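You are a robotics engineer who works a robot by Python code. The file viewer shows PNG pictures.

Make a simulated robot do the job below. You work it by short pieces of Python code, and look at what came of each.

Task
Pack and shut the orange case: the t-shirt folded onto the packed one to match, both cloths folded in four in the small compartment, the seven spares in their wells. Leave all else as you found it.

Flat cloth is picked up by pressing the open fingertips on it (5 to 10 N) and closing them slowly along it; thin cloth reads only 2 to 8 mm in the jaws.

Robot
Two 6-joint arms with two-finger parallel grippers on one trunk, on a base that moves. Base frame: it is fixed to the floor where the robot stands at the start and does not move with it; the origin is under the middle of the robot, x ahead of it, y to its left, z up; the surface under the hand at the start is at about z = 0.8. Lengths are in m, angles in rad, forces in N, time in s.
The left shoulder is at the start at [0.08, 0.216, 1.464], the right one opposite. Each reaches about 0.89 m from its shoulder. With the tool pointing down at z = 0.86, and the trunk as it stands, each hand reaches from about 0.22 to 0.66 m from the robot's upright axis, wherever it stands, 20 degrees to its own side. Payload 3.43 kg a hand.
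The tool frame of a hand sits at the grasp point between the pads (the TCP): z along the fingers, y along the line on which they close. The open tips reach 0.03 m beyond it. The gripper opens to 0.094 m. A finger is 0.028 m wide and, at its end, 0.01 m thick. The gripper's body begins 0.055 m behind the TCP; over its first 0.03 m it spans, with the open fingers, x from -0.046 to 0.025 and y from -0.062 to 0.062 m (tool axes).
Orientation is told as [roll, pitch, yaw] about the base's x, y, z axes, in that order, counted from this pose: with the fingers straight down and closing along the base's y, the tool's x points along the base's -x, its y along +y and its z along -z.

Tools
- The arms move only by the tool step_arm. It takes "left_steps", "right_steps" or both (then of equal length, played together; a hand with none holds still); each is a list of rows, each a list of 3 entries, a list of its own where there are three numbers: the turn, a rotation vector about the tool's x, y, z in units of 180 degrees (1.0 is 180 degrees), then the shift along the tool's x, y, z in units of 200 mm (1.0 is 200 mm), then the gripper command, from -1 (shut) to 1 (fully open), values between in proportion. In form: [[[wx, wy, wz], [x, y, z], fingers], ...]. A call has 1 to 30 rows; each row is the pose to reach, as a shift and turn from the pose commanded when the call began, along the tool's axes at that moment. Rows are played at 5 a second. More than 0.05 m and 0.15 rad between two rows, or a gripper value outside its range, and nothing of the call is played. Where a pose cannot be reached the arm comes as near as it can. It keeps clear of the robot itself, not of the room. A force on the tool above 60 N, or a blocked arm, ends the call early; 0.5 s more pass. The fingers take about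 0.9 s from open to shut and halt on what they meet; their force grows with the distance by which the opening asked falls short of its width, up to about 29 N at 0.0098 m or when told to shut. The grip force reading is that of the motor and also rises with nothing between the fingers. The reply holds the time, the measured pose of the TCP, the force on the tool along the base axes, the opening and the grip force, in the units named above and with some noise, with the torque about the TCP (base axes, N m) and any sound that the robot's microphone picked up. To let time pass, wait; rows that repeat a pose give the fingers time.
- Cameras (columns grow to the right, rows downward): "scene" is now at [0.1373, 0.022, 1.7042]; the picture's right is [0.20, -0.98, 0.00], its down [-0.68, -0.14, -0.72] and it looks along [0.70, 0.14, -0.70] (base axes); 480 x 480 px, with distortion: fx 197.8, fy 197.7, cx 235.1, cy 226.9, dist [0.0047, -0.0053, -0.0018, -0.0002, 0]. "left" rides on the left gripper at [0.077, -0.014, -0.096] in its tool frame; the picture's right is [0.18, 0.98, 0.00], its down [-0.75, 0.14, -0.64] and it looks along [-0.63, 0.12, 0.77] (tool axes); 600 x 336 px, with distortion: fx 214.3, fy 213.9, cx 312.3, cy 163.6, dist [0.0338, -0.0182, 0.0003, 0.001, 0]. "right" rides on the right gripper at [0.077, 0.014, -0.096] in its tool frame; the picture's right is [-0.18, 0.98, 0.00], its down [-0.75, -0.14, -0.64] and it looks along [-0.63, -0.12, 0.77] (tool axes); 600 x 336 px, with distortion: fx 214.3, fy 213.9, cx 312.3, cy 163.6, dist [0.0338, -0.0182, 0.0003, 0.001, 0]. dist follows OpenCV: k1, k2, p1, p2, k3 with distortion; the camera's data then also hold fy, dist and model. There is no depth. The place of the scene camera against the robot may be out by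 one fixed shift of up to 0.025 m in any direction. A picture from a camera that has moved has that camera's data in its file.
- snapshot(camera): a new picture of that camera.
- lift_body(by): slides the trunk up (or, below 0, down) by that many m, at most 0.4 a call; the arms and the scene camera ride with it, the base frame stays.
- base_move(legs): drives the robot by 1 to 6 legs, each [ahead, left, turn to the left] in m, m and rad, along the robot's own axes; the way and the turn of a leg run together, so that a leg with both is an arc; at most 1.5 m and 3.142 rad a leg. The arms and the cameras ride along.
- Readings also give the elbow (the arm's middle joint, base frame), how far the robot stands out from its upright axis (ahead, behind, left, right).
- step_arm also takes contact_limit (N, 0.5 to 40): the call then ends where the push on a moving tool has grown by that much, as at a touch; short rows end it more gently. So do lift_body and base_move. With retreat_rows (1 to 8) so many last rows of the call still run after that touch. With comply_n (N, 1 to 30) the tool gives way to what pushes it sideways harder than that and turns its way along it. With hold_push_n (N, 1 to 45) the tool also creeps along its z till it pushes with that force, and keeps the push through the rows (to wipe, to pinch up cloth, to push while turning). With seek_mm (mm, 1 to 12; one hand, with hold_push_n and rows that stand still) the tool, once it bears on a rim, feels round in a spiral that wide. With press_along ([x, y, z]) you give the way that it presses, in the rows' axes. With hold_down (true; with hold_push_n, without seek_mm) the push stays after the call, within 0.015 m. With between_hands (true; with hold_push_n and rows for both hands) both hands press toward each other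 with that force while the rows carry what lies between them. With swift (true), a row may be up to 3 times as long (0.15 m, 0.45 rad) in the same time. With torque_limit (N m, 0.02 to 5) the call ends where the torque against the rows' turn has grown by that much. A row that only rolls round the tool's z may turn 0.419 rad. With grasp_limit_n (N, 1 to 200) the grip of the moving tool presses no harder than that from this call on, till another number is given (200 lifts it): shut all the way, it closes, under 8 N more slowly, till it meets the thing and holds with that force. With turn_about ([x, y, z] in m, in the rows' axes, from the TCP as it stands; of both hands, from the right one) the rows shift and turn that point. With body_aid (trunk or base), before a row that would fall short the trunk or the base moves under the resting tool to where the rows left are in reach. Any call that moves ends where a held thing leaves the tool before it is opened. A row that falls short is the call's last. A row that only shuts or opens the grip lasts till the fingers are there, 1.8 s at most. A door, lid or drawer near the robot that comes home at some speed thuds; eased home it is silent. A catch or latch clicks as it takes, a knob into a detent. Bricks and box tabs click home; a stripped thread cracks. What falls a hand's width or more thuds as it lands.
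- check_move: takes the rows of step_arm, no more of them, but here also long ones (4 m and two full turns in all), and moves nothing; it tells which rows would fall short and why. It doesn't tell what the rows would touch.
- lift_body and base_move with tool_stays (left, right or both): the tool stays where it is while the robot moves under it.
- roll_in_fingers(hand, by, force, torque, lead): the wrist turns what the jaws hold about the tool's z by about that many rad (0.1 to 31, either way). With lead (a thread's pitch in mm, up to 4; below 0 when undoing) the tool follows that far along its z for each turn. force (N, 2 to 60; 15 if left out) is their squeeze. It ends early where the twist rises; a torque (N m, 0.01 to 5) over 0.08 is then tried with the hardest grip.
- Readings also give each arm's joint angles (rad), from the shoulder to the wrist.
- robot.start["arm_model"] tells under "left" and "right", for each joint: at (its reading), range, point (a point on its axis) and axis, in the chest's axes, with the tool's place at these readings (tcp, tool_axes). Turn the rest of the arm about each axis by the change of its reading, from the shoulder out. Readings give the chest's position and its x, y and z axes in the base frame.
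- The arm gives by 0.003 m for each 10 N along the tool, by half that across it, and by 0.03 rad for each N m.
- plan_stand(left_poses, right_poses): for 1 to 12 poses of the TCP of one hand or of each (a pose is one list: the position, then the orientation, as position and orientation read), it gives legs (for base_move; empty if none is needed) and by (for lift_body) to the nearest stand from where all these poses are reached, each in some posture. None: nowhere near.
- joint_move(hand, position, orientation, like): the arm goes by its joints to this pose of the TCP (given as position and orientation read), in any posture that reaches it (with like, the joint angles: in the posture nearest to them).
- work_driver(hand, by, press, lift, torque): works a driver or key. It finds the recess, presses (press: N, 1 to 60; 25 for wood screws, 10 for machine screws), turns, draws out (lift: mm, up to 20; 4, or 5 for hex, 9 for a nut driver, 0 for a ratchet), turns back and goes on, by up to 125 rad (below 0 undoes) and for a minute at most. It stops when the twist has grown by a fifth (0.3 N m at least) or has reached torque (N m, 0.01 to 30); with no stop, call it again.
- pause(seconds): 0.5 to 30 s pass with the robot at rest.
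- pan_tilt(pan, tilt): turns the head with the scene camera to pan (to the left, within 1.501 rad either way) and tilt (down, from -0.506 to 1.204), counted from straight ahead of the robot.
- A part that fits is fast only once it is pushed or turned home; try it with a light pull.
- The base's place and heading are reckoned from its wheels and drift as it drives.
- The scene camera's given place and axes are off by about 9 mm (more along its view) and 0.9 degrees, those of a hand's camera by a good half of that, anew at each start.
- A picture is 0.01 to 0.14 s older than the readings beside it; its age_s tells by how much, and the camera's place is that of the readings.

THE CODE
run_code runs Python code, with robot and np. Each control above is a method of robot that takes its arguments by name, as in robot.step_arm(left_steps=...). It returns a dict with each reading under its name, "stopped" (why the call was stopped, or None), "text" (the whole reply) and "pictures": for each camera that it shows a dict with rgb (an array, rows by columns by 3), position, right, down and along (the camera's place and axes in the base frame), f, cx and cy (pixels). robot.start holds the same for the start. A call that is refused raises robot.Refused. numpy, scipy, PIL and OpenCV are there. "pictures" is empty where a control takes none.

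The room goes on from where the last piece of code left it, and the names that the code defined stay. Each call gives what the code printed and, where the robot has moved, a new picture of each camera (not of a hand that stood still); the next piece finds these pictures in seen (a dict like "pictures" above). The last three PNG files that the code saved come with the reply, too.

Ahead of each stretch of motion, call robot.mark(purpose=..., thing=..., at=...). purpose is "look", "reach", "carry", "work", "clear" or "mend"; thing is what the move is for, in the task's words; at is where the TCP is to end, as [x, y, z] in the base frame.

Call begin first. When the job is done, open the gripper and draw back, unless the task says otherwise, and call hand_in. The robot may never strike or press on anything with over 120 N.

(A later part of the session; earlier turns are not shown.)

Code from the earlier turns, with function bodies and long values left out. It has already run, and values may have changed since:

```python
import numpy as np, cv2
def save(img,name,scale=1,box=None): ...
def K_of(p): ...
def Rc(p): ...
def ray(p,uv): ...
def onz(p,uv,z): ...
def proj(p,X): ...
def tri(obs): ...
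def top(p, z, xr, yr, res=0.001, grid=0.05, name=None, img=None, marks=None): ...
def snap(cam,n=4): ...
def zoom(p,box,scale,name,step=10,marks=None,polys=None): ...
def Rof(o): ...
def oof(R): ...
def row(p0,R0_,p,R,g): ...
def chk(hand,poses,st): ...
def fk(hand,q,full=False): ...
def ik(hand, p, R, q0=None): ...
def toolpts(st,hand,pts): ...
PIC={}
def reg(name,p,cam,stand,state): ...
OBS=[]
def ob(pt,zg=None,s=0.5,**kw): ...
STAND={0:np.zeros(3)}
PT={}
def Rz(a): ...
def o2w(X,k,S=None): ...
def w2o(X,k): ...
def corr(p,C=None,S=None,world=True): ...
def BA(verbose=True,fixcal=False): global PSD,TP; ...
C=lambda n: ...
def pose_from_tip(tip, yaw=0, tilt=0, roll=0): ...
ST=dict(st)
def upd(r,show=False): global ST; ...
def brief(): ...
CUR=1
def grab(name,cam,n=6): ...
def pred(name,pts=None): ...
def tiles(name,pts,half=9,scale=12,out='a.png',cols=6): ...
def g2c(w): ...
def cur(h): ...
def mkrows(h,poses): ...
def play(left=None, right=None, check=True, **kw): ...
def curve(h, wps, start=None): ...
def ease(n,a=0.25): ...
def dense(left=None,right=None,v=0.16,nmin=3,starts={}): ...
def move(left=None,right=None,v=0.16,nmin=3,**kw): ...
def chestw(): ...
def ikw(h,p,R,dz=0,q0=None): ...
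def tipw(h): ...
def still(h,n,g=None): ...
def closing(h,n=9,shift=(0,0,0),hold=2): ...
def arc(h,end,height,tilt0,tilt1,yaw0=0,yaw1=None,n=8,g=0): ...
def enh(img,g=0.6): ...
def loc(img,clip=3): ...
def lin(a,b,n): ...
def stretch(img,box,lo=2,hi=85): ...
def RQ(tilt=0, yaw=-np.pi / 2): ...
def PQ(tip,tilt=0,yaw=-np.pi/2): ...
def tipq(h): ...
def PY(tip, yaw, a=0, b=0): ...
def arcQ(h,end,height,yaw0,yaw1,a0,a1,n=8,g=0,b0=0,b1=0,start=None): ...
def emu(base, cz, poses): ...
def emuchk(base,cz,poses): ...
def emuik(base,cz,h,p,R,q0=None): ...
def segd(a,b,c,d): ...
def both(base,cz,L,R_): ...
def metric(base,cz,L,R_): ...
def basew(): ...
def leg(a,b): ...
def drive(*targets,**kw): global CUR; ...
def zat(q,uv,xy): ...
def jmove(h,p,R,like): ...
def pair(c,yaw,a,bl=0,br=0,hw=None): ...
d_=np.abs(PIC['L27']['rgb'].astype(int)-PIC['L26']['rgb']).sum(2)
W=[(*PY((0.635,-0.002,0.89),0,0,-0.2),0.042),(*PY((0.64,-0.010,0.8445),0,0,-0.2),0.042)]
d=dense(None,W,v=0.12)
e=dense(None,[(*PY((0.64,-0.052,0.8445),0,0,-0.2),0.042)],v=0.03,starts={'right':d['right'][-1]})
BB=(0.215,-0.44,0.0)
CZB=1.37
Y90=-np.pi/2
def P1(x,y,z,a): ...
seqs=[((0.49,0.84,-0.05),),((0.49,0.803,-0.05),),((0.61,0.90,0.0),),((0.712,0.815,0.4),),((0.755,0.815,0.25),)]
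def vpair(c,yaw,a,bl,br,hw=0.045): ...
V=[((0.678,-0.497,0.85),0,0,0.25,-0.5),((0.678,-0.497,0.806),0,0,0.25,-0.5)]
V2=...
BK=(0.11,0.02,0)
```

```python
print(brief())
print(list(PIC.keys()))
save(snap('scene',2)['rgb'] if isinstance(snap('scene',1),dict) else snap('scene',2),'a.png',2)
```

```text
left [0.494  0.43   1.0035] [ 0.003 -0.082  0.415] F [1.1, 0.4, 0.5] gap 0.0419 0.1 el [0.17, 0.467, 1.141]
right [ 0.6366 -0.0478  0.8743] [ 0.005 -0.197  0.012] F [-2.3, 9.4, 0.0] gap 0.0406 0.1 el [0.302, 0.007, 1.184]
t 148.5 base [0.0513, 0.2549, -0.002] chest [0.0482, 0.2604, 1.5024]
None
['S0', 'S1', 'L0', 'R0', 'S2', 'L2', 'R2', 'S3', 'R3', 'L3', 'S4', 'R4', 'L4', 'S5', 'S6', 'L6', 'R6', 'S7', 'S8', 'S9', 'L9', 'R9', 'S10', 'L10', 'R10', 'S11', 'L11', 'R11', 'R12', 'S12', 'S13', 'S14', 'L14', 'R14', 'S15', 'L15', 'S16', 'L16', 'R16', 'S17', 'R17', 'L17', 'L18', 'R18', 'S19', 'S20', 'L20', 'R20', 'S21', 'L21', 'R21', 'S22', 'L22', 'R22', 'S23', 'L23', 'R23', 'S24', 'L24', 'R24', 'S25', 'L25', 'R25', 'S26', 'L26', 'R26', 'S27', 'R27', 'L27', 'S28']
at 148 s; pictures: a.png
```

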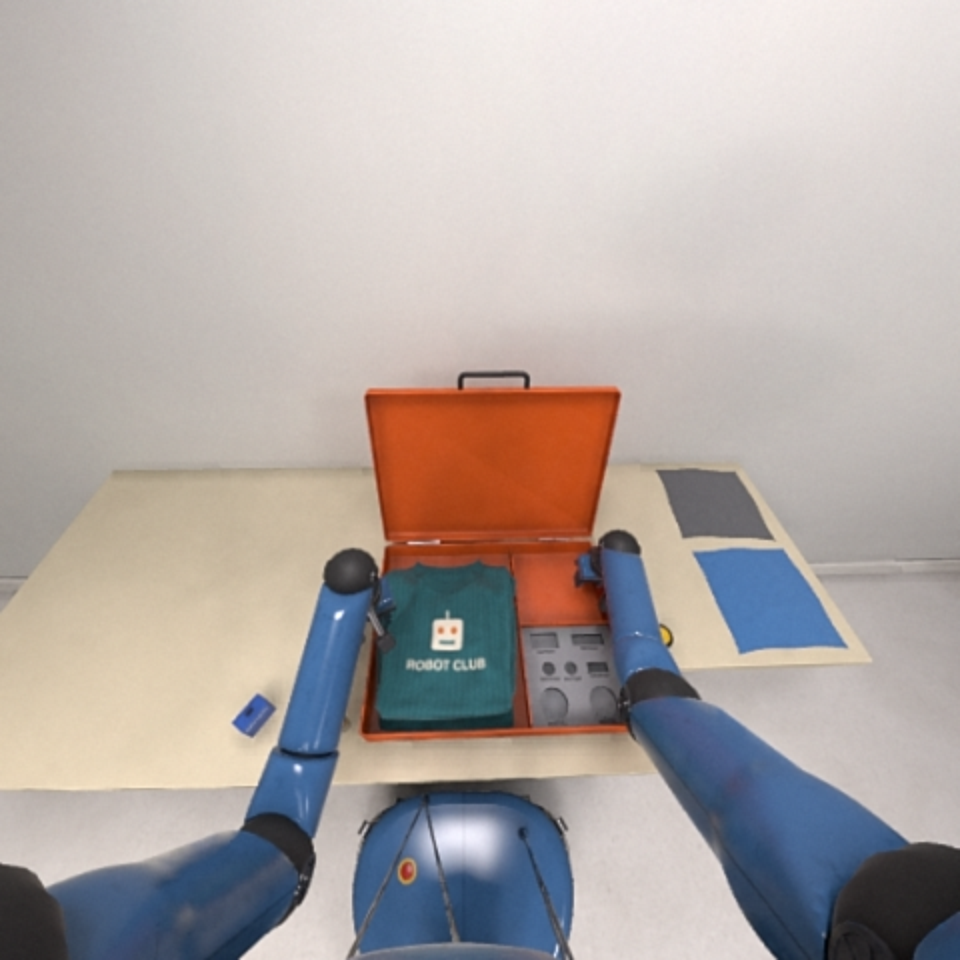

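```python
print(Y90)
BB=(0.215,-0.44,0)
yl,yr=-0.39,-0.606
for cz in (1.39,1.42,1.45):
    print('cz',cz)
    for (x,z,a) in [(0.49,0.86,-0.05),(0.49,0.80,-0.05),(0.51,0.80,-0.05),(0.54,0.86,-0.1),(0.61,0.895,-0.1),(0.61,0.895,0.05),(0.68,0.85,0.15),(0.712,0.815,0.25),(0.712,0.815,0.35),(0.755,0.815,0.3),(0.76,0.87,0.1)]:
        print((x,z,a),np.round(metric(BB,cz,P1(x,yl,z,a),P1(x,yr,z,a)),3))
```

```text
-1.5707963267948966
cz 1.39
(0.49, 0.86, -0.05) [0.    0.216 2.17  1.848]
(0.49, 0.8, -0.05) [0.    0.216 1.995 1.656]
(0.51, 0.8, -0.05) [0.    0.216 1.961 1.663]
(0.54, 0.86, -0.1) [0.    0.216 2.097 1.816]
(0.61, 0.895, -0.1) [0.    0.216 2.024 1.924]
(0.61, 0.895, 0.05) [0.013 0.216 1.926 2.007]
(0.68, 0.85, 0.15) [0.    0.216 1.511 1.965]
(0.712, 0.815, 0.25) [0.    0.216 1.149 1.875]
(0.712, 0.815, 0.35) [0.    0.216 0.997 1.912]
(0.755, 0.815, 0.3) [0.    0.216 0.79  1.802]
(0.76, 0.87, 0.1) [0.    0.216 1.282 1.894]
cz 1.42
(0.49, 0.86, -0.05) [0.    0.216 2.086 1.751]
(0.49, 0.8, -0.05) [0.    0.216 1.899 1.563]
(0.51, 0.8, -0.05) [0.    0.216 1.865 1.569]
(0.54, 0.86, -0.1) [0.    0.216 2.014 1.719]
(0.61, 0.895, -0.1) [0.    0.216 1.951 1.829]
(0.61, 0.895, 0.05) [0.    0.216 1.859 1.969]
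(0.68, 0.85, 0.15) [0.    0.216 1.424 1.873]
(0.712, 0.815, 0.25) [0.    0.216 1.027 1.775]
(0.712, 0.815, 0.35) [0.    0.216 0.85  1.806]
(0.755, 0.815, 0.3) [0.    0.216 0.581 1.683]
(0.76, 0.87, 0.1) [0.    0.216 1.191 1.803]
cz 1.45
(0.49, 0.86, -0.05) [0.    0.216 1.995 1.656]
(0.49, 0.8, -0.05) [0.    0.216 1.795 1.47 ]
(0.51, 0.8, -0.05) [0.    0.216 1.762 1.477]
(0.54, 0.86, -0.1) [0.    0.216 1.925 1.625]
(0.61, 0.895, -0.1) [0.    0.216 1.872 1.734]
(0.61, 0.895, 0.05) [0.    0.216 1.781 1.874]
(0.68, 0.85, 0.15) [0.    0.216 1.325 1.779]
(0.712, 0.815, 0.25) [0.    0.216 0.876 1.667]
(0.712, 0.815, 0.35) [0.    0.216 0.647 1.685]
(0.755, 0.815, 0.3) [0.005 0.216 0.217 1.53 ]
(0.76, 0.87, 0.1) [0.    0.216 1.083 1.708]
at 148 s; pictures: none, as the robot has not moved
```

```python
b=basew();print(b,tipq('left'),tipq('right'))
def rel(x,y,z,b,BB=BB):
    # world point at stand BB -> same body-relative point at base b
    d=Rz(b[2])@np.array([x-BB[0],y-BB[1],0]);return np.array([b[0]+d[0],b[1]+d[1],z])
tl=rel(0.49,yl,0.965,b);tr=rel(0.49,yr,0.965,b)
t0=tipq('right')
Wr=[PY(t0+[0,0.012,0.012],0,0,-0.2)+(0.042,),PY(t0+[-0.01,0.025,0.075],-0.05,0,-0.15)+(0.042,),PY((0.5,0.04,0.965),-0.75,-0.03,-0.05)+(0.042,),PY(tr,Y90+b[2],-0.05)+(0.042,)]
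Wl=[PY((0.42,0.38,0.975),-0.55,-0.03,-0.03)+(0.042,),PY(tl,Y90+b[2],-0.05)+(0.042,)]
robot.mark(purpose='reach',thing='blue cloth',at=[0.49,-0.5,0.9])
r=move(left=Wl,right=Wr,v=0.2)
brief()
if r and not r['stopped']:
    drive((0.10,-0.24,0),BB)
    upd(robot.lift_body(by=float(1.41-ST['chest position'][2])))
    brief()
    grab('S29','scene');grab('L29','left');grab('R29','right')
    save(PIC['S29']['rgb'],'a.png',2);save(PIC['L29']['rgb'],'b.png',2);save(PIC['R29']['rgb'],'c.png',2)
```

```text
[ 0.0515  0.2616 -0.0135] [0.4985 0.4326 0.9731] [ 0.6392 -0.0477  0.8444]
left [0.3254 0.3031 0.9957] [ 0.049  0.002 -1.572] F [0.3, -1.3, 0.0] gap 0.0419 0.1 el [0.0831, 0.515, 1.144]
right [0.3245 0.0855 0.9947] [ 0.047 -0.009 -1.578] F [0.4, -3.3, -3.1] gap 0.042 0.1 el [0.006, 0.012, 1.161]
t 152.5 base [0.0513, 0.2548, -0.002] chest [0.0486, 0.2577, 1.5024]
base now [ 0.2111 -0.442  -0.0015] stand 6
left [ 0.4964 -0.3979  0.9041] [ 0.049  0.002 -1.559] F [1.0, -2.1, -0.7] gap 0.0419 0.0 el [0.252, -0.189, 1.052]
right [ 0.4989 -0.6157  0.903 ] [ 0.051 -0.005 -1.564] F [-0.1, -2.4, -2.0] gap 0.042 0.1 el [0.181, -0.692, 1.069]
t 159.4 base [0.2187, -0.4464, 0.01] chest [0.2201, -0.4466, 1.4104]
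at 159 s; pictures: scene, right, left, a.png, b.png, c.png
```

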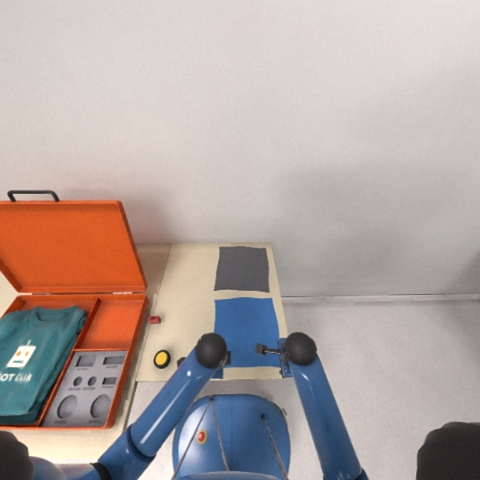

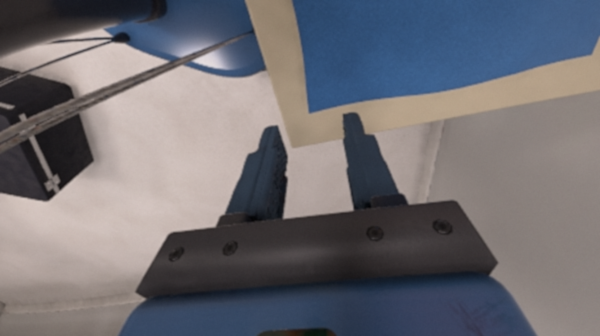

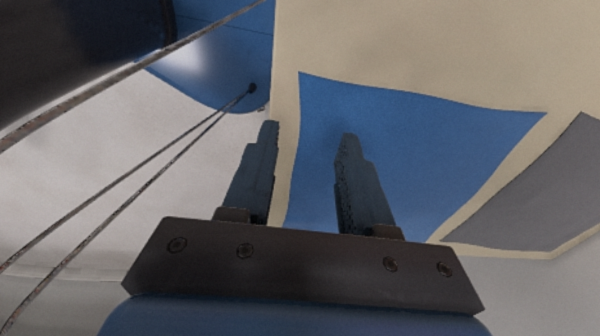

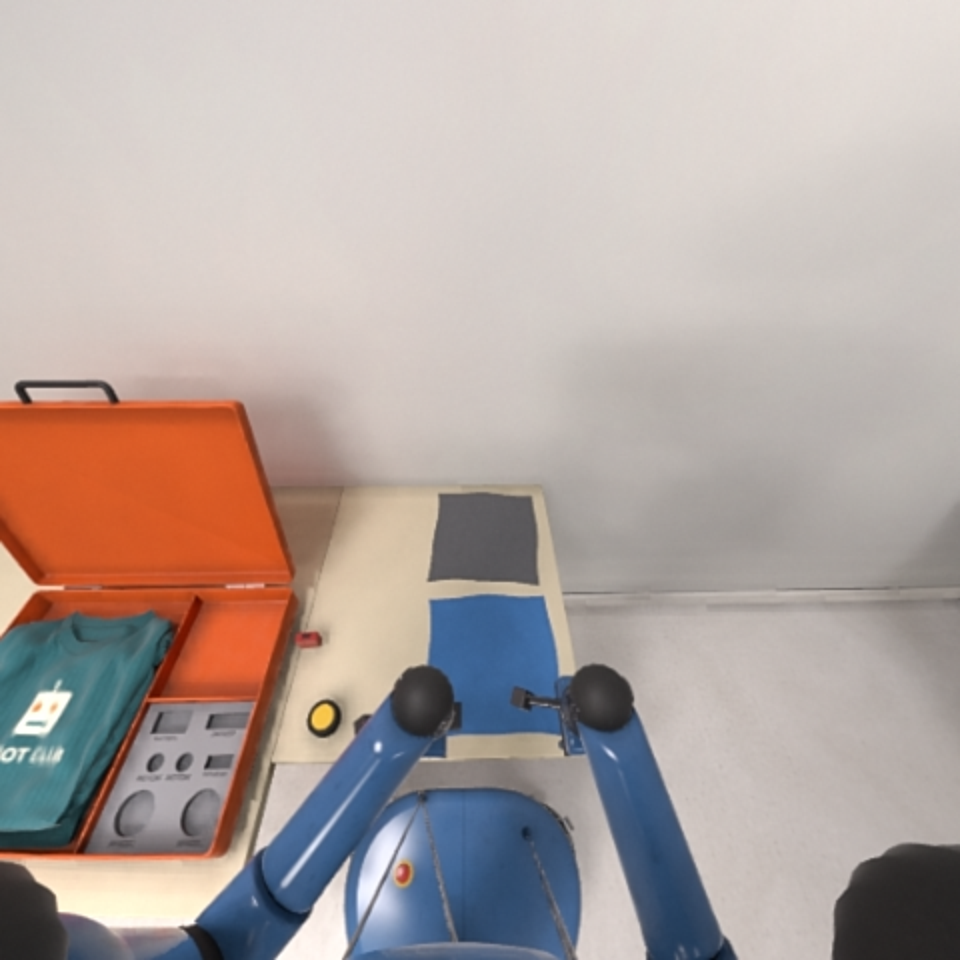

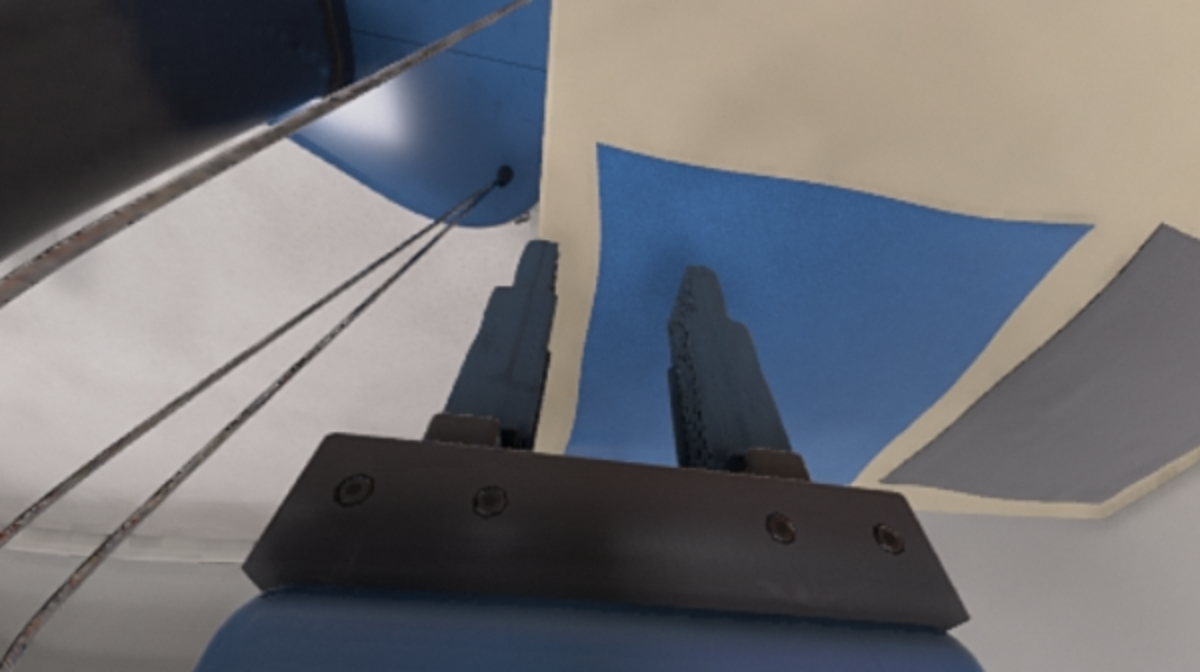

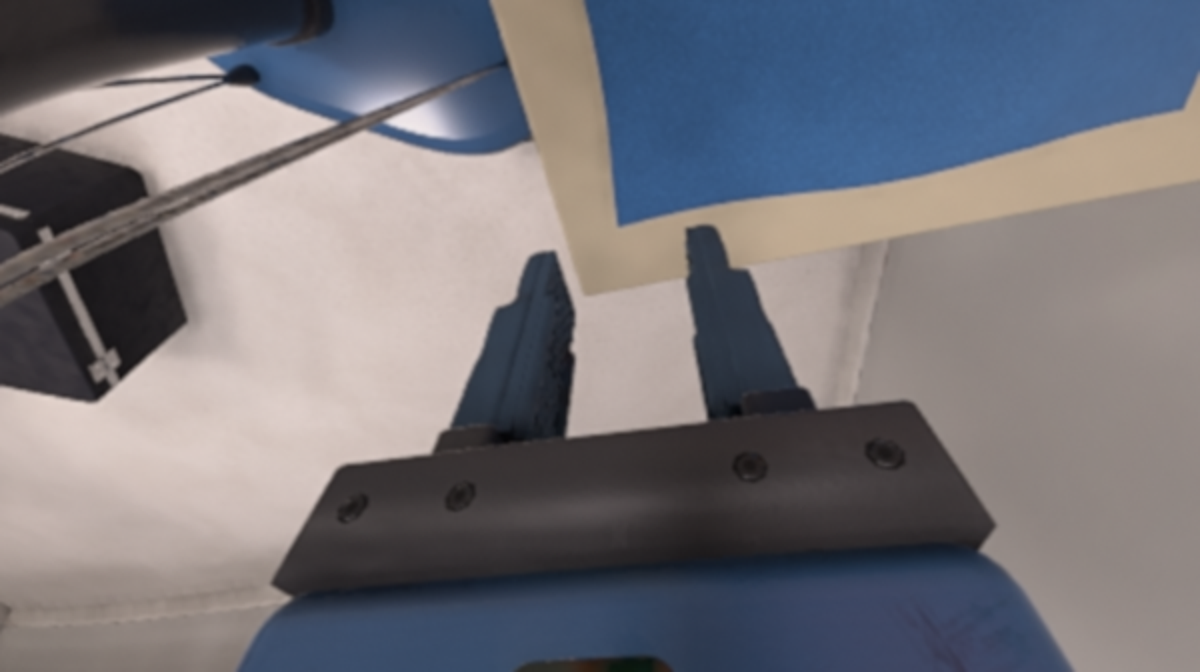

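```python
ob('bl nl',L29=(298.2,71.2));ob('bl fl',L29=(547,112.3));ob('gr nl',L29=(581,111.3));ob('bl nr',R29=(309.0,112.8));ob('tab2 nr',R29=(292.3,147.0));ob('bl fr',s=1.0,R29=(591.5,54.5))
ob('gr nr',s=1.0,L29=(439,241.3))
ob('bl fl',S29=(214.3,299.2));ob('bl fr',S29=(272.0,298.0));ob('gr nl',S29=(213.7,290.3));ob('gr nr',S29=(269.3,291.8));ob('gr fl',S29=(219.3,246.5));ob('gr fr',S29=(265.3,247.5))
BA(False)
print(STAND[CUR],basew())
for n in('L29','R29','S29'):
    print(n,[(o[1],np.round(proj(C(n),PT[o[1]])[0]-o[2],1).tolist()) for o in OBS if o[0]==n])
print({k:np.round(v,4).tolist() for k,v in PT.items() if k[:2] in('bl','gr') or k[:3]=='tab'})
top(C('L29'),0.801,(0.44,0.80),(-0.68,-0.32),0.0005,0.02,'a.png')
top(C('R29'),0.801,(0.44,0.80),(-0.68,-0.32),0.0005,0.02,'b.png')
top(C('S29'),0.801,(0.44,1.08),(-0.68,-0.1),0.0008,0.05,'c.png')
```

```text
[-0.0097  0.0087 -0.0145] [ 0.2091 -0.4377 -0.0045]
L29 [('bl nl', [-0.0, -0.1]), ('bl fl', [-0.2, 0.1]), ('gr nl', [0.3, 0.3]), ('gr nr', [0.5, 0.3])]
R29 [('bl nr', [0.1, 0.0]), ('tab2 nr', [-0.1, 0.1]), ('bl fr', [-0.1, -0.0])]
S29 [('bl fl', [-0.1, -0.0]), ('bl fr', [-0.1, -0.3]), ('gr nl', [-0.5, 0.5]), ('gr nr', [0.2, 0.6]), ('gr fl', [-0.4, -0.2]), ('gr fr', [0.3, 0.1])]
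{'bl fl': [0.7413, -0.3663, 0.8011], 'bl fr': [0.7451, -0.6255, 0.8008], 'bl nl': [0.4777, -0.3687, 0.8007], 'bl nr': [0.4833, -0.6281, 0.801], 'gr fl': [1.0436, -0.3745, 0.8008], 'gr fr': [1.032, -0.6324, 0.8009], 'gr nl': [0.7821, -0.3589, 0.7999], 'gr nr': [0.7708, -0.6183, 0.8007], 'tab fl': [1.0661, 1.372, 0.7989], 'tab nr': [0.2736, -0.1095, 0.7988], 'tab2 nr': [0.456, -0.6665, 0.7988]}
at 159 s; pictures: a.png, b.png, c.png
```

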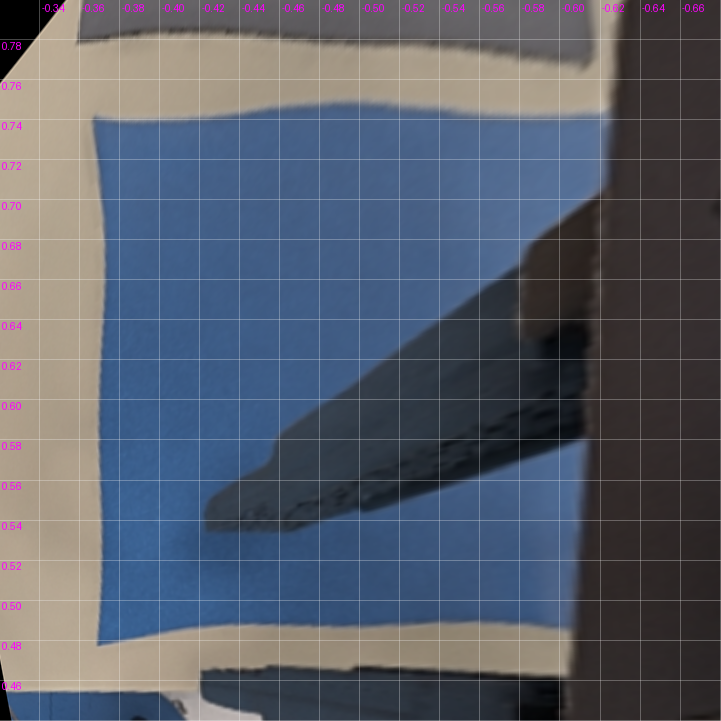

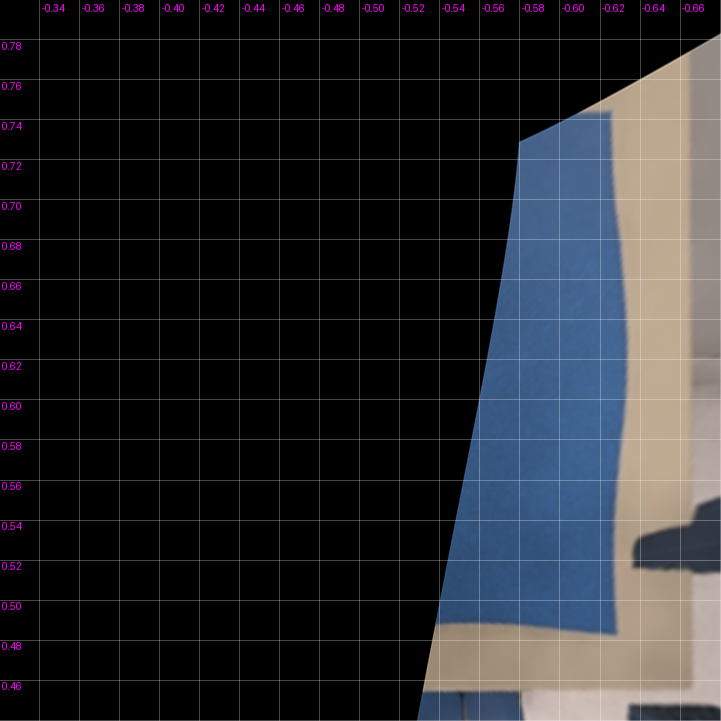

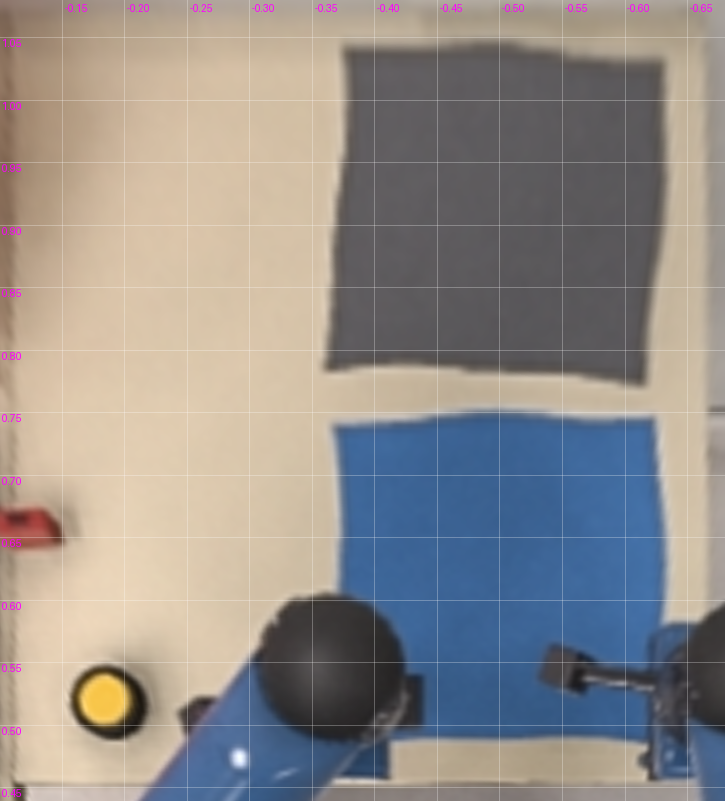

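```python
xl,xr=0.4925,0.497
robot.mark(purpose='reach',thing='blue cloth, near corners',at=[0.495,-0.5,0.83])
r=move(left=[P1(xl,yl,0.835,-0.06)+(0.042,),P1(xl,yl,0.806,-0.06)+(0.042,)],right=[P1(xr,yr,0.835,-0.06)+(0.042,),P1(xr,yr,0.806,-0.06)+(0.042,)],v=0.09)
brief()
r=play(left=still('left',4),right=still('right',4),check=False,hold_push_n=6.5)
brief();print(tipq('left'),tipq('right'))
r=play(left=closing('left',8,(0.019,0,0),4),right=closing('right',8,(0.019,0,0),4),check=False,hold_push_n=6.5)
brief();print(tipq('left'),tipq('right'))
grab('L30','left');grab('R30','right')
save(PIC['L30']['rgb'],'b.png',2);save(PIC['R30']['rgb'],'c.png',2)
```

```text
left [ 0.4993 -0.3949  0.8356] [ 0.058  0.004 -1.558] F [0.2, -1.8, 0.0] gap 0.0419 0.2 el [0.247, -0.186, 1.053]
right [ 0.5074 -0.6104  0.8361] [ 0.056  0.003 -1.555] F [-0.4, -3.9, -1.6] gap 0.042 0.2 el [0.187, -0.691, 1.066]
t 160.9 base [0.2187, -0.4464, 0.01] chest [0.2202, -0.4467, 1.4104]
left [ 0.4996 -0.3948  0.8315] [ 0.052  0.002 -1.56 ] F [-2.4, -0.6, 7.0] gap 0.0421 1.3 el [0.248, -0.187, 1.053]
right [ 0.5075 -0.6104  0.8317] [ 0.052  0.002 -1.555] F [-1.2, -3.9, 7.4] gap 0.0419 0.0 el [0.189, -0.691, 1.066]
t 162.0 base [0.2187, -0.4464, 0.01] chest [0.2192, -0.4465, 1.4106]
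[ 0.4923 -0.3901  0.801 ] [ 0.497  -0.6058  0.8012]
left [ 0.5186 -0.3952  0.8313] [ 0.065 -0.005 -1.56 ] F [-1.3, -2.3, 5.7] gap 0.0022 25.7 el [0.255, -0.197, 1.05]
right [ 0.5259 -0.6093  0.8315] [ 0.063  0.002 -1.555] F [-3.6, -1.9, 6.7] gap 0.0022 29.1 el [0.204, -0.685, 1.061]
t 164.6 base [0.2187, -0.4464, 0.01] chest [0.2186, -0.4465, 1.4105]
[ 0.5116 -0.391   0.8009] [ 0.5158 -0.605   0.8011]
at 165 s; pictures: scene, right, left, b.png, c.png
```

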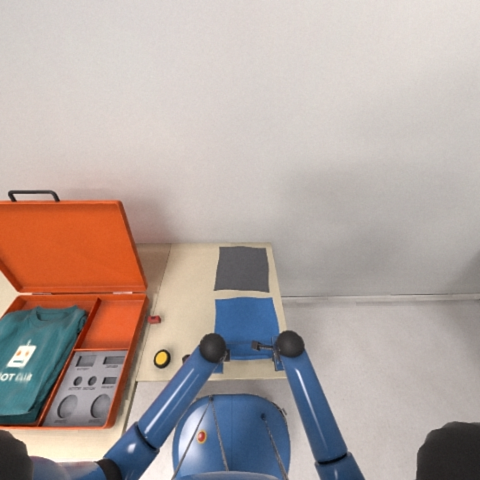

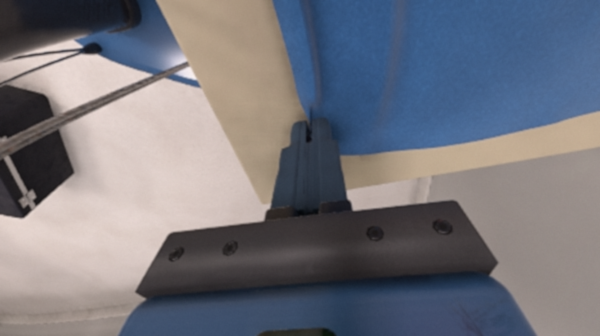

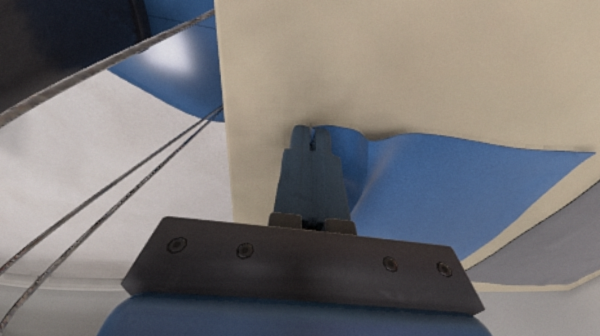

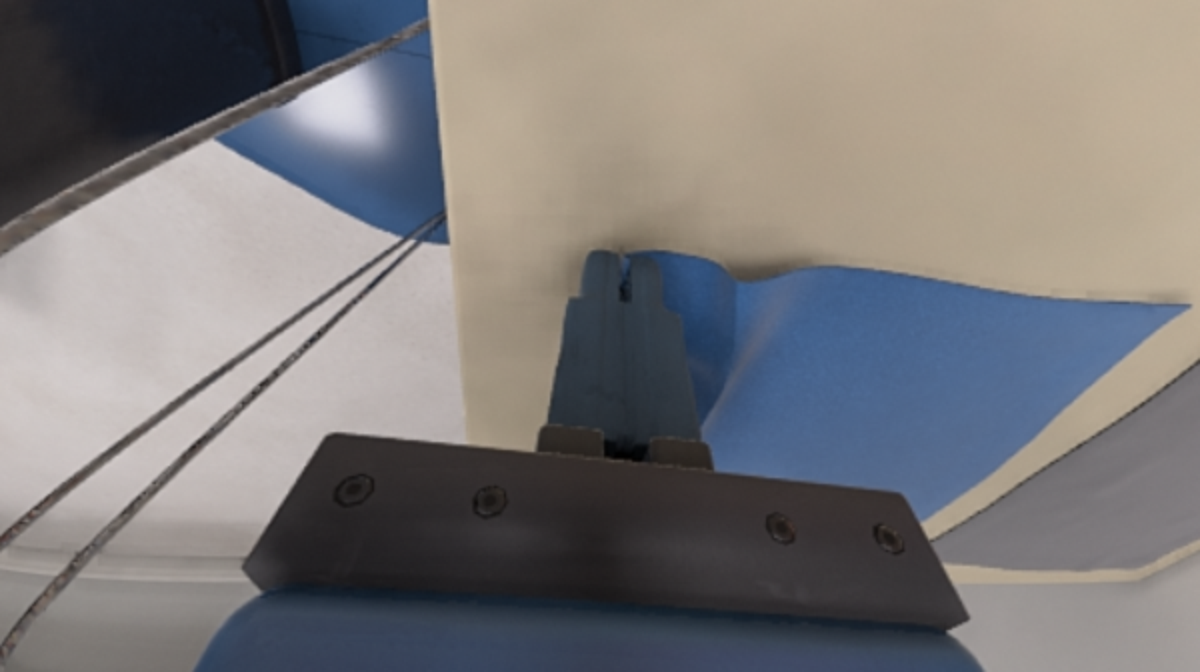

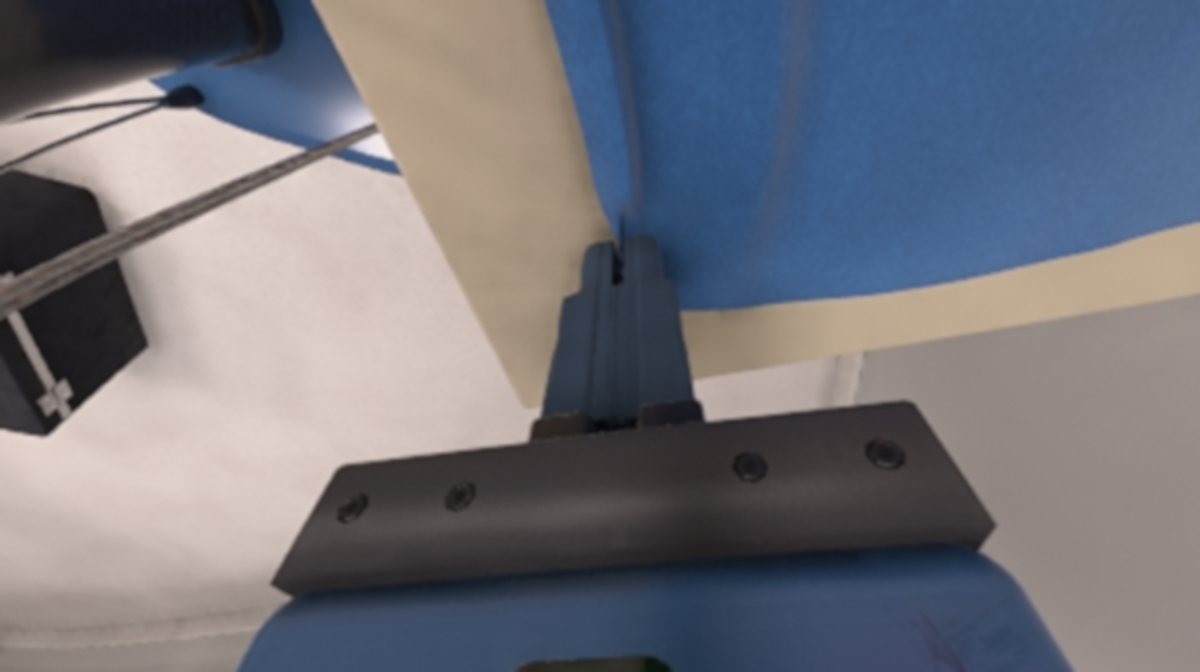

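```python
robot.mark(purpose='work',thing='blue cloth, first fold',at=[0.71,-0.5,0.85])
path=[(0.535,0.85,-0.08),(0.61,0.888,-0.03),(0.672,0.858,0.13),(0.70,0.828,0.25)]
r=move(left=[P1(x-0.002,yl,z,a)+(0,) for x,z,a in path],right=[P1(x+0.002,yr,z,a)+(0,) for x,z,a in path],v=0.12)
brief();print(tipq('left'),tipq('right'))
grab('L31','left');grab('R31','right');grab('S31','scene')
save(PIC['L31']['rgb'],'b.png',2);save(PIC['R31']['rgb'],'c.png',2)
top(C('S31'),0.803,(0.44,0.85),(-0.70,-0.3),0.0005,0.02,'a.png')
```

```text
left [ 0.7151 -0.3903  0.8545] [-0.25   0.005 -1.552] F [1.0, -3.1, 0.3] gap 0.0021 25.9 el [0.465, -0.288, 1.092]
right [ 0.7221 -0.6082  0.853 ] [-0.248  0.003 -1.555] F [-1.5, -2.2, -2.0] gap 0.0021 28.9 el [0.456, -0.644, 1.081]
t 167.5 base [0.2187, -0.4464, 0.01] chest [0.2203, -0.4467, 1.4104]
[ 0.6987 -0.3887  0.8249] [ 0.7026 -0.6067  0.8234]
at 167 s; pictures: scene, right, left, b.png, c.png, a.png
```

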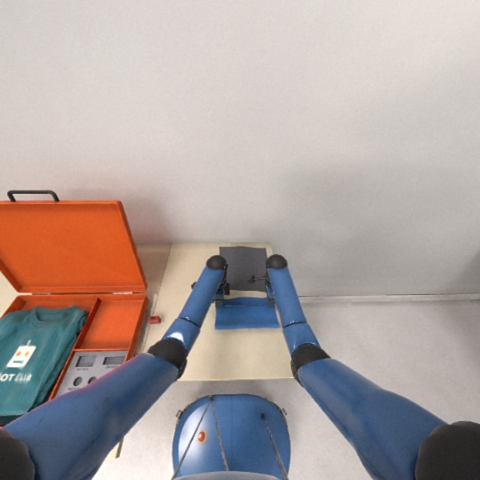

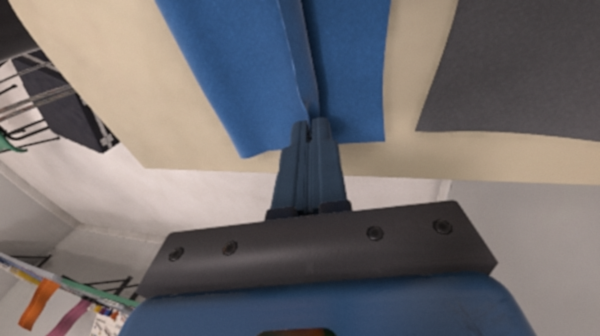

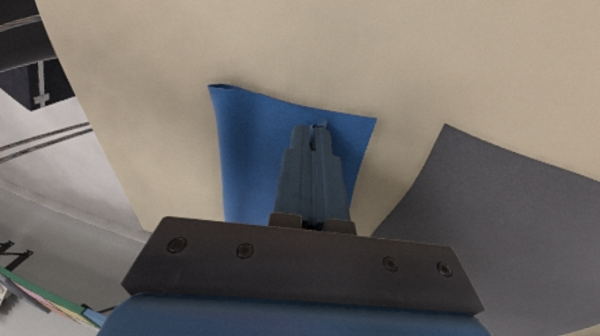

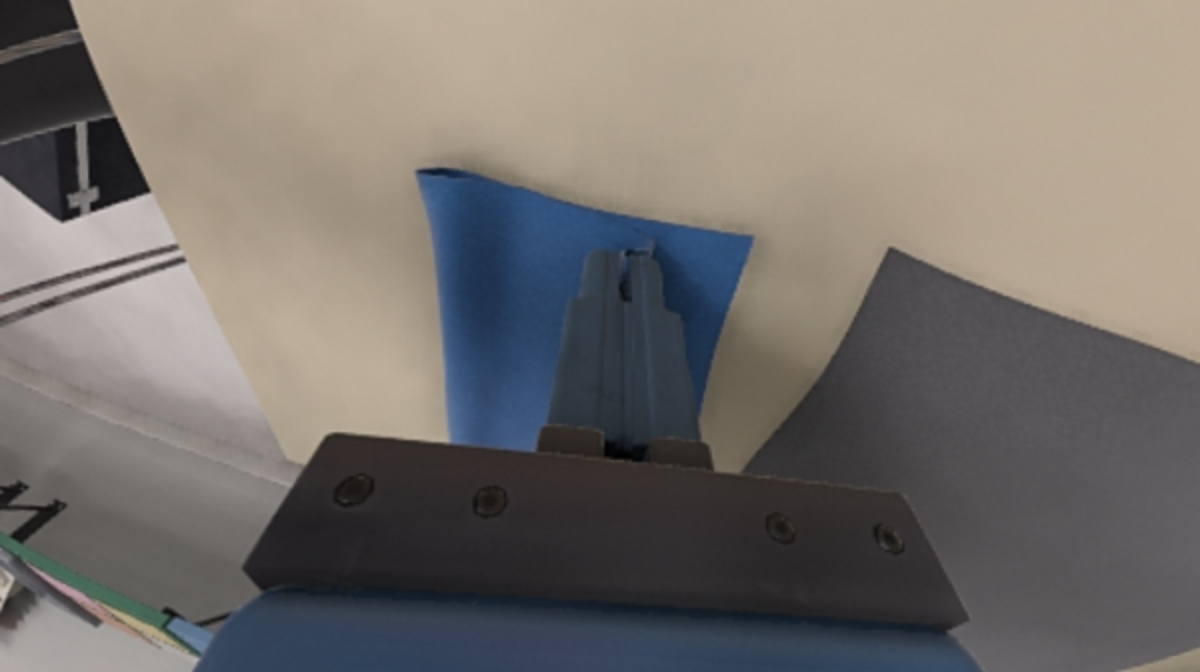

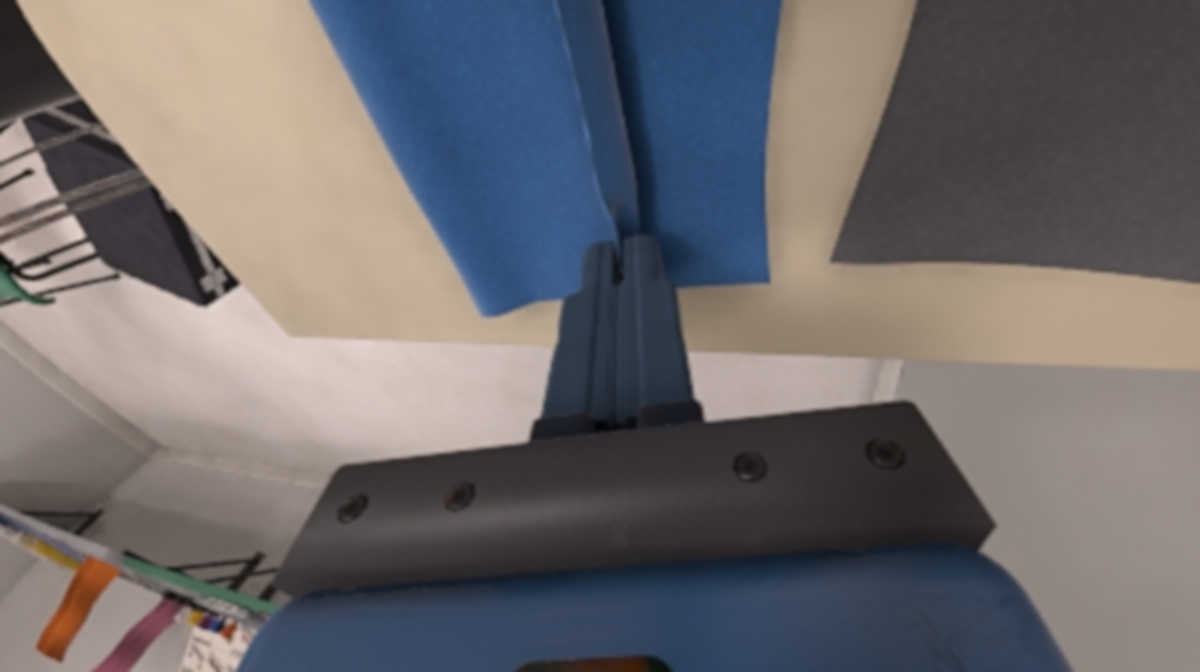

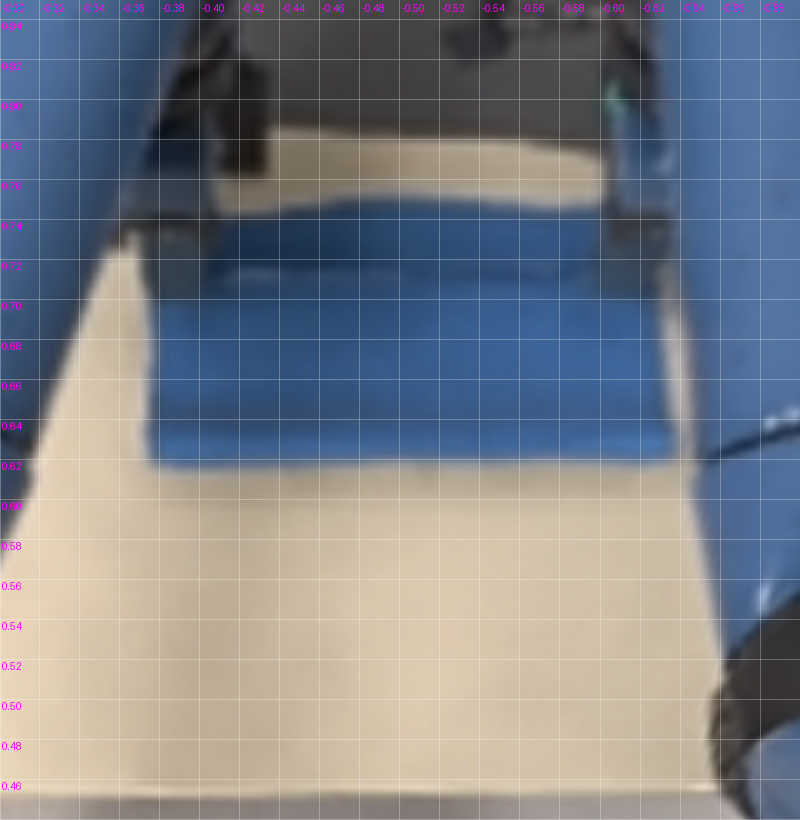

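```python
for z in (0.803,0.807,0.811):
    print(z,onz(C('L31'),(208,85.5),z),onz(C('R31'),(240,157),z),onz(C('S31'),(215.5,328.5),z))
print(onz(C('L31'),(376.5,118),0.801),onz(C('R31'),(385,141),0.801))
zoom(stretch(PIC['L31']['rgb'],(195,70,390,180)),(195,70,390,180),6,'a.png',10)
zoom(stretch(PIC['R31']['rgb'],(230,30,400,170)),(230,30,400,170),6,'b.png',10)
```

```text
0.803 [ 0.6079 -0.3803  0.803 ] [ 0.6124 -0.644   0.803 ] [ 0.6184 -0.3787  0.803 ]
0.807 [ 0.6108 -0.3783  0.807 ] [ 0.6162 -0.6408  0.807 ] [ 0.6172 -0.379   0.807 ]
0.811 [ 0.6138 -0.3763  0.811 ] [ 0.6199 -0.6375  0.811 ] [ 0.616  -0.3793  0.811 ]
[ 0.7386 -0.3678  0.801 ] [ 0.7496 -0.6276  0.801 ]
at 167 s; pictures: a.png, b.png
```

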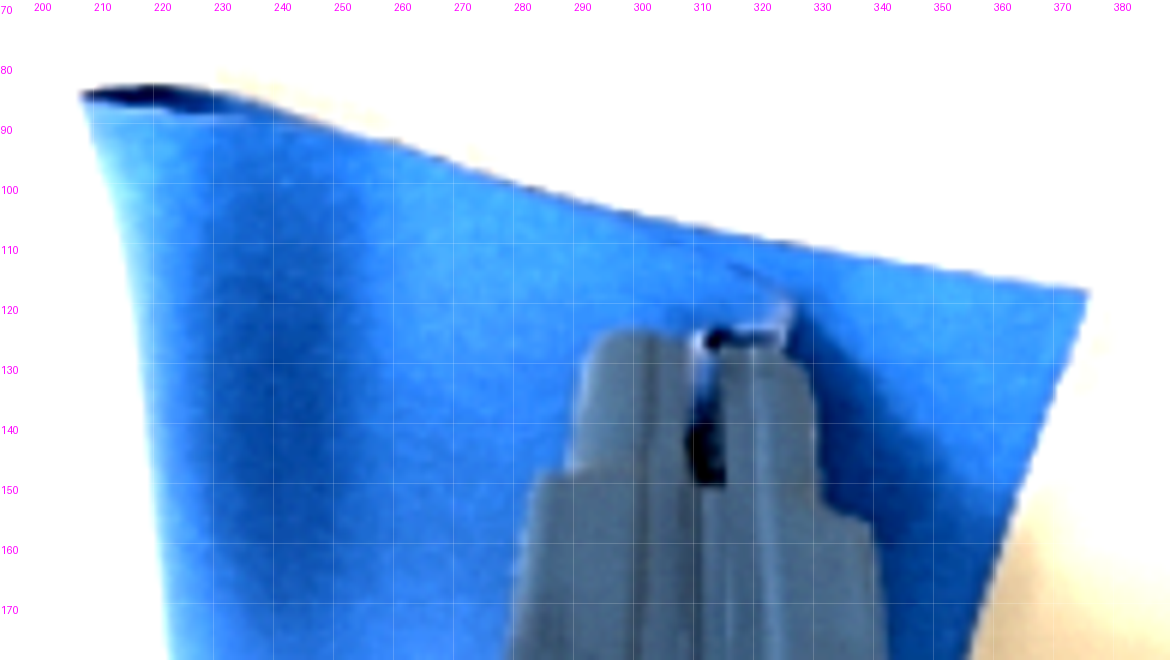

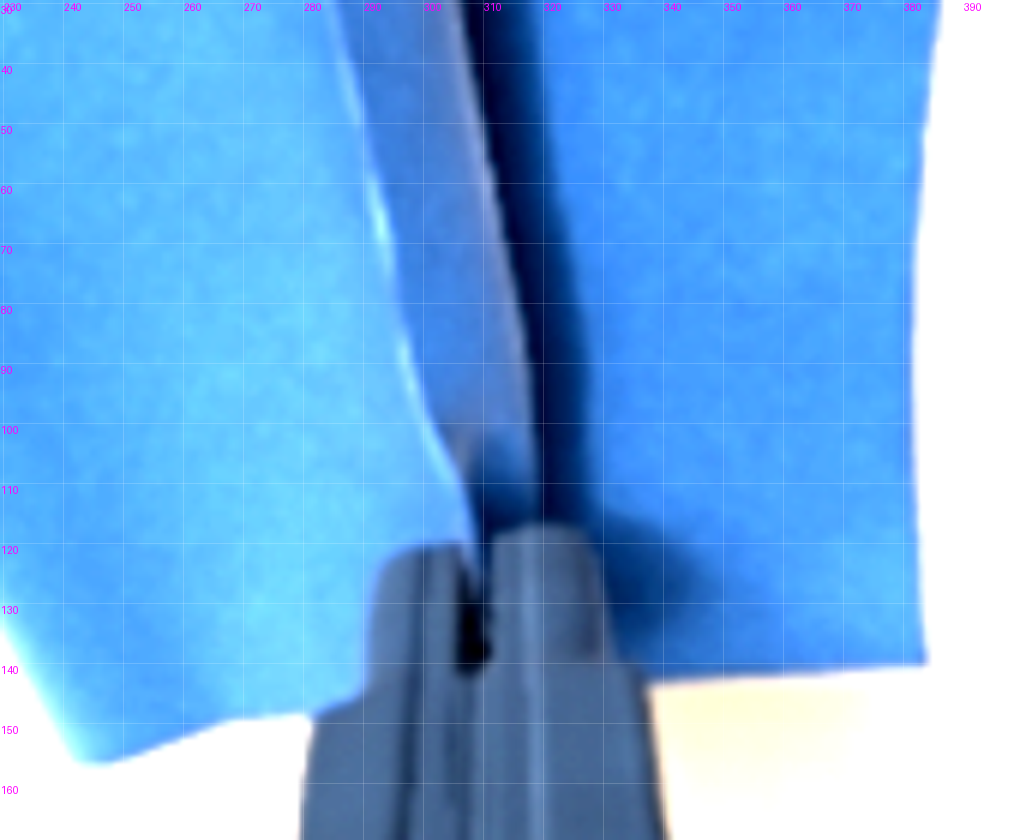

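```python
pl=[(0.704,0.813,0.28,0.0),(0.712,0.812,0.26,0.016),(0.725,0.810,0.2,0.018),(0.757,0.810,0.15,0.018),(0.765,0.84,0.1,0.025),(0.745,0.885,0.0,0.035)]
r=move(left=[P1(x-0.003,yl,z,a)+(g,) for x,z,a,g in pl[:2]],right=[P1(x+0.003,yr,z,a)+(g,) for x,z,a,g in pl[:2]],v=0.03,nmin=6)
brief()
r=move(left=[P1(x-0.003,yl,z,a)+(g,) for x,z,a,g in pl[2:]],right=[P1(x+0.003,yr,z,a)+(g,) for x,z,a,g in pl[2:]],v=0.06)
brief();print(tipq('left'),tipq('right'))
grab('L32','left');grab('R32','right');grab('S32','scene')
save(PIC['L32']['rgb'],'b.png',2);save(PIC['R32']['rgb'],'c.png',2)
top(C('S32'),0.803,(0.44,0.85),(-0.70,-0.3),0.0005,0.02,'a.png')
```

```text
left [ 0.7258 -0.3916  0.8415] [-0.267  0.003 -1.56 ] F [1.0, -1.7, 1.1] gap 0.0161 0.2 el [0.482, -0.2921, 1.103]
right [ 0.7356 -0.6075  0.8415] [-0.267 -0.002 -1.557] F [-1.6, -3.6, -2.9] gap 0.0161 0.0 el [0.476, -0.642, 1.091]
t 169.2 base [0.2187, -0.4464, 0.01] chest [0.2204, -0.4467, 1.4104]
left [ 0.7505 -0.39    0.9156] [ 0.    -0.004 -1.552] F [-0.4, -2.9, 0.8] gap 0.0358 0.0 el [0.451, -0.284, 1.084]
right [ 0.7591 -0.6064  0.9149] [ 0.003 -0.002 -1.557] F [0.6, -2.6, -3.5] gap 0.0342 0.1 el [0.444, -0.644, 1.075]
t 172.8 base [0.2187, -0.4464, 0.01] chest [0.2203, -0.4467, 1.4104]
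[ 0.7416 -0.3892  0.8851] [ 0.7472 -0.6056  0.8844]
at 173 s; pictures: scene, right, left, b.png, c.png, a.png
```

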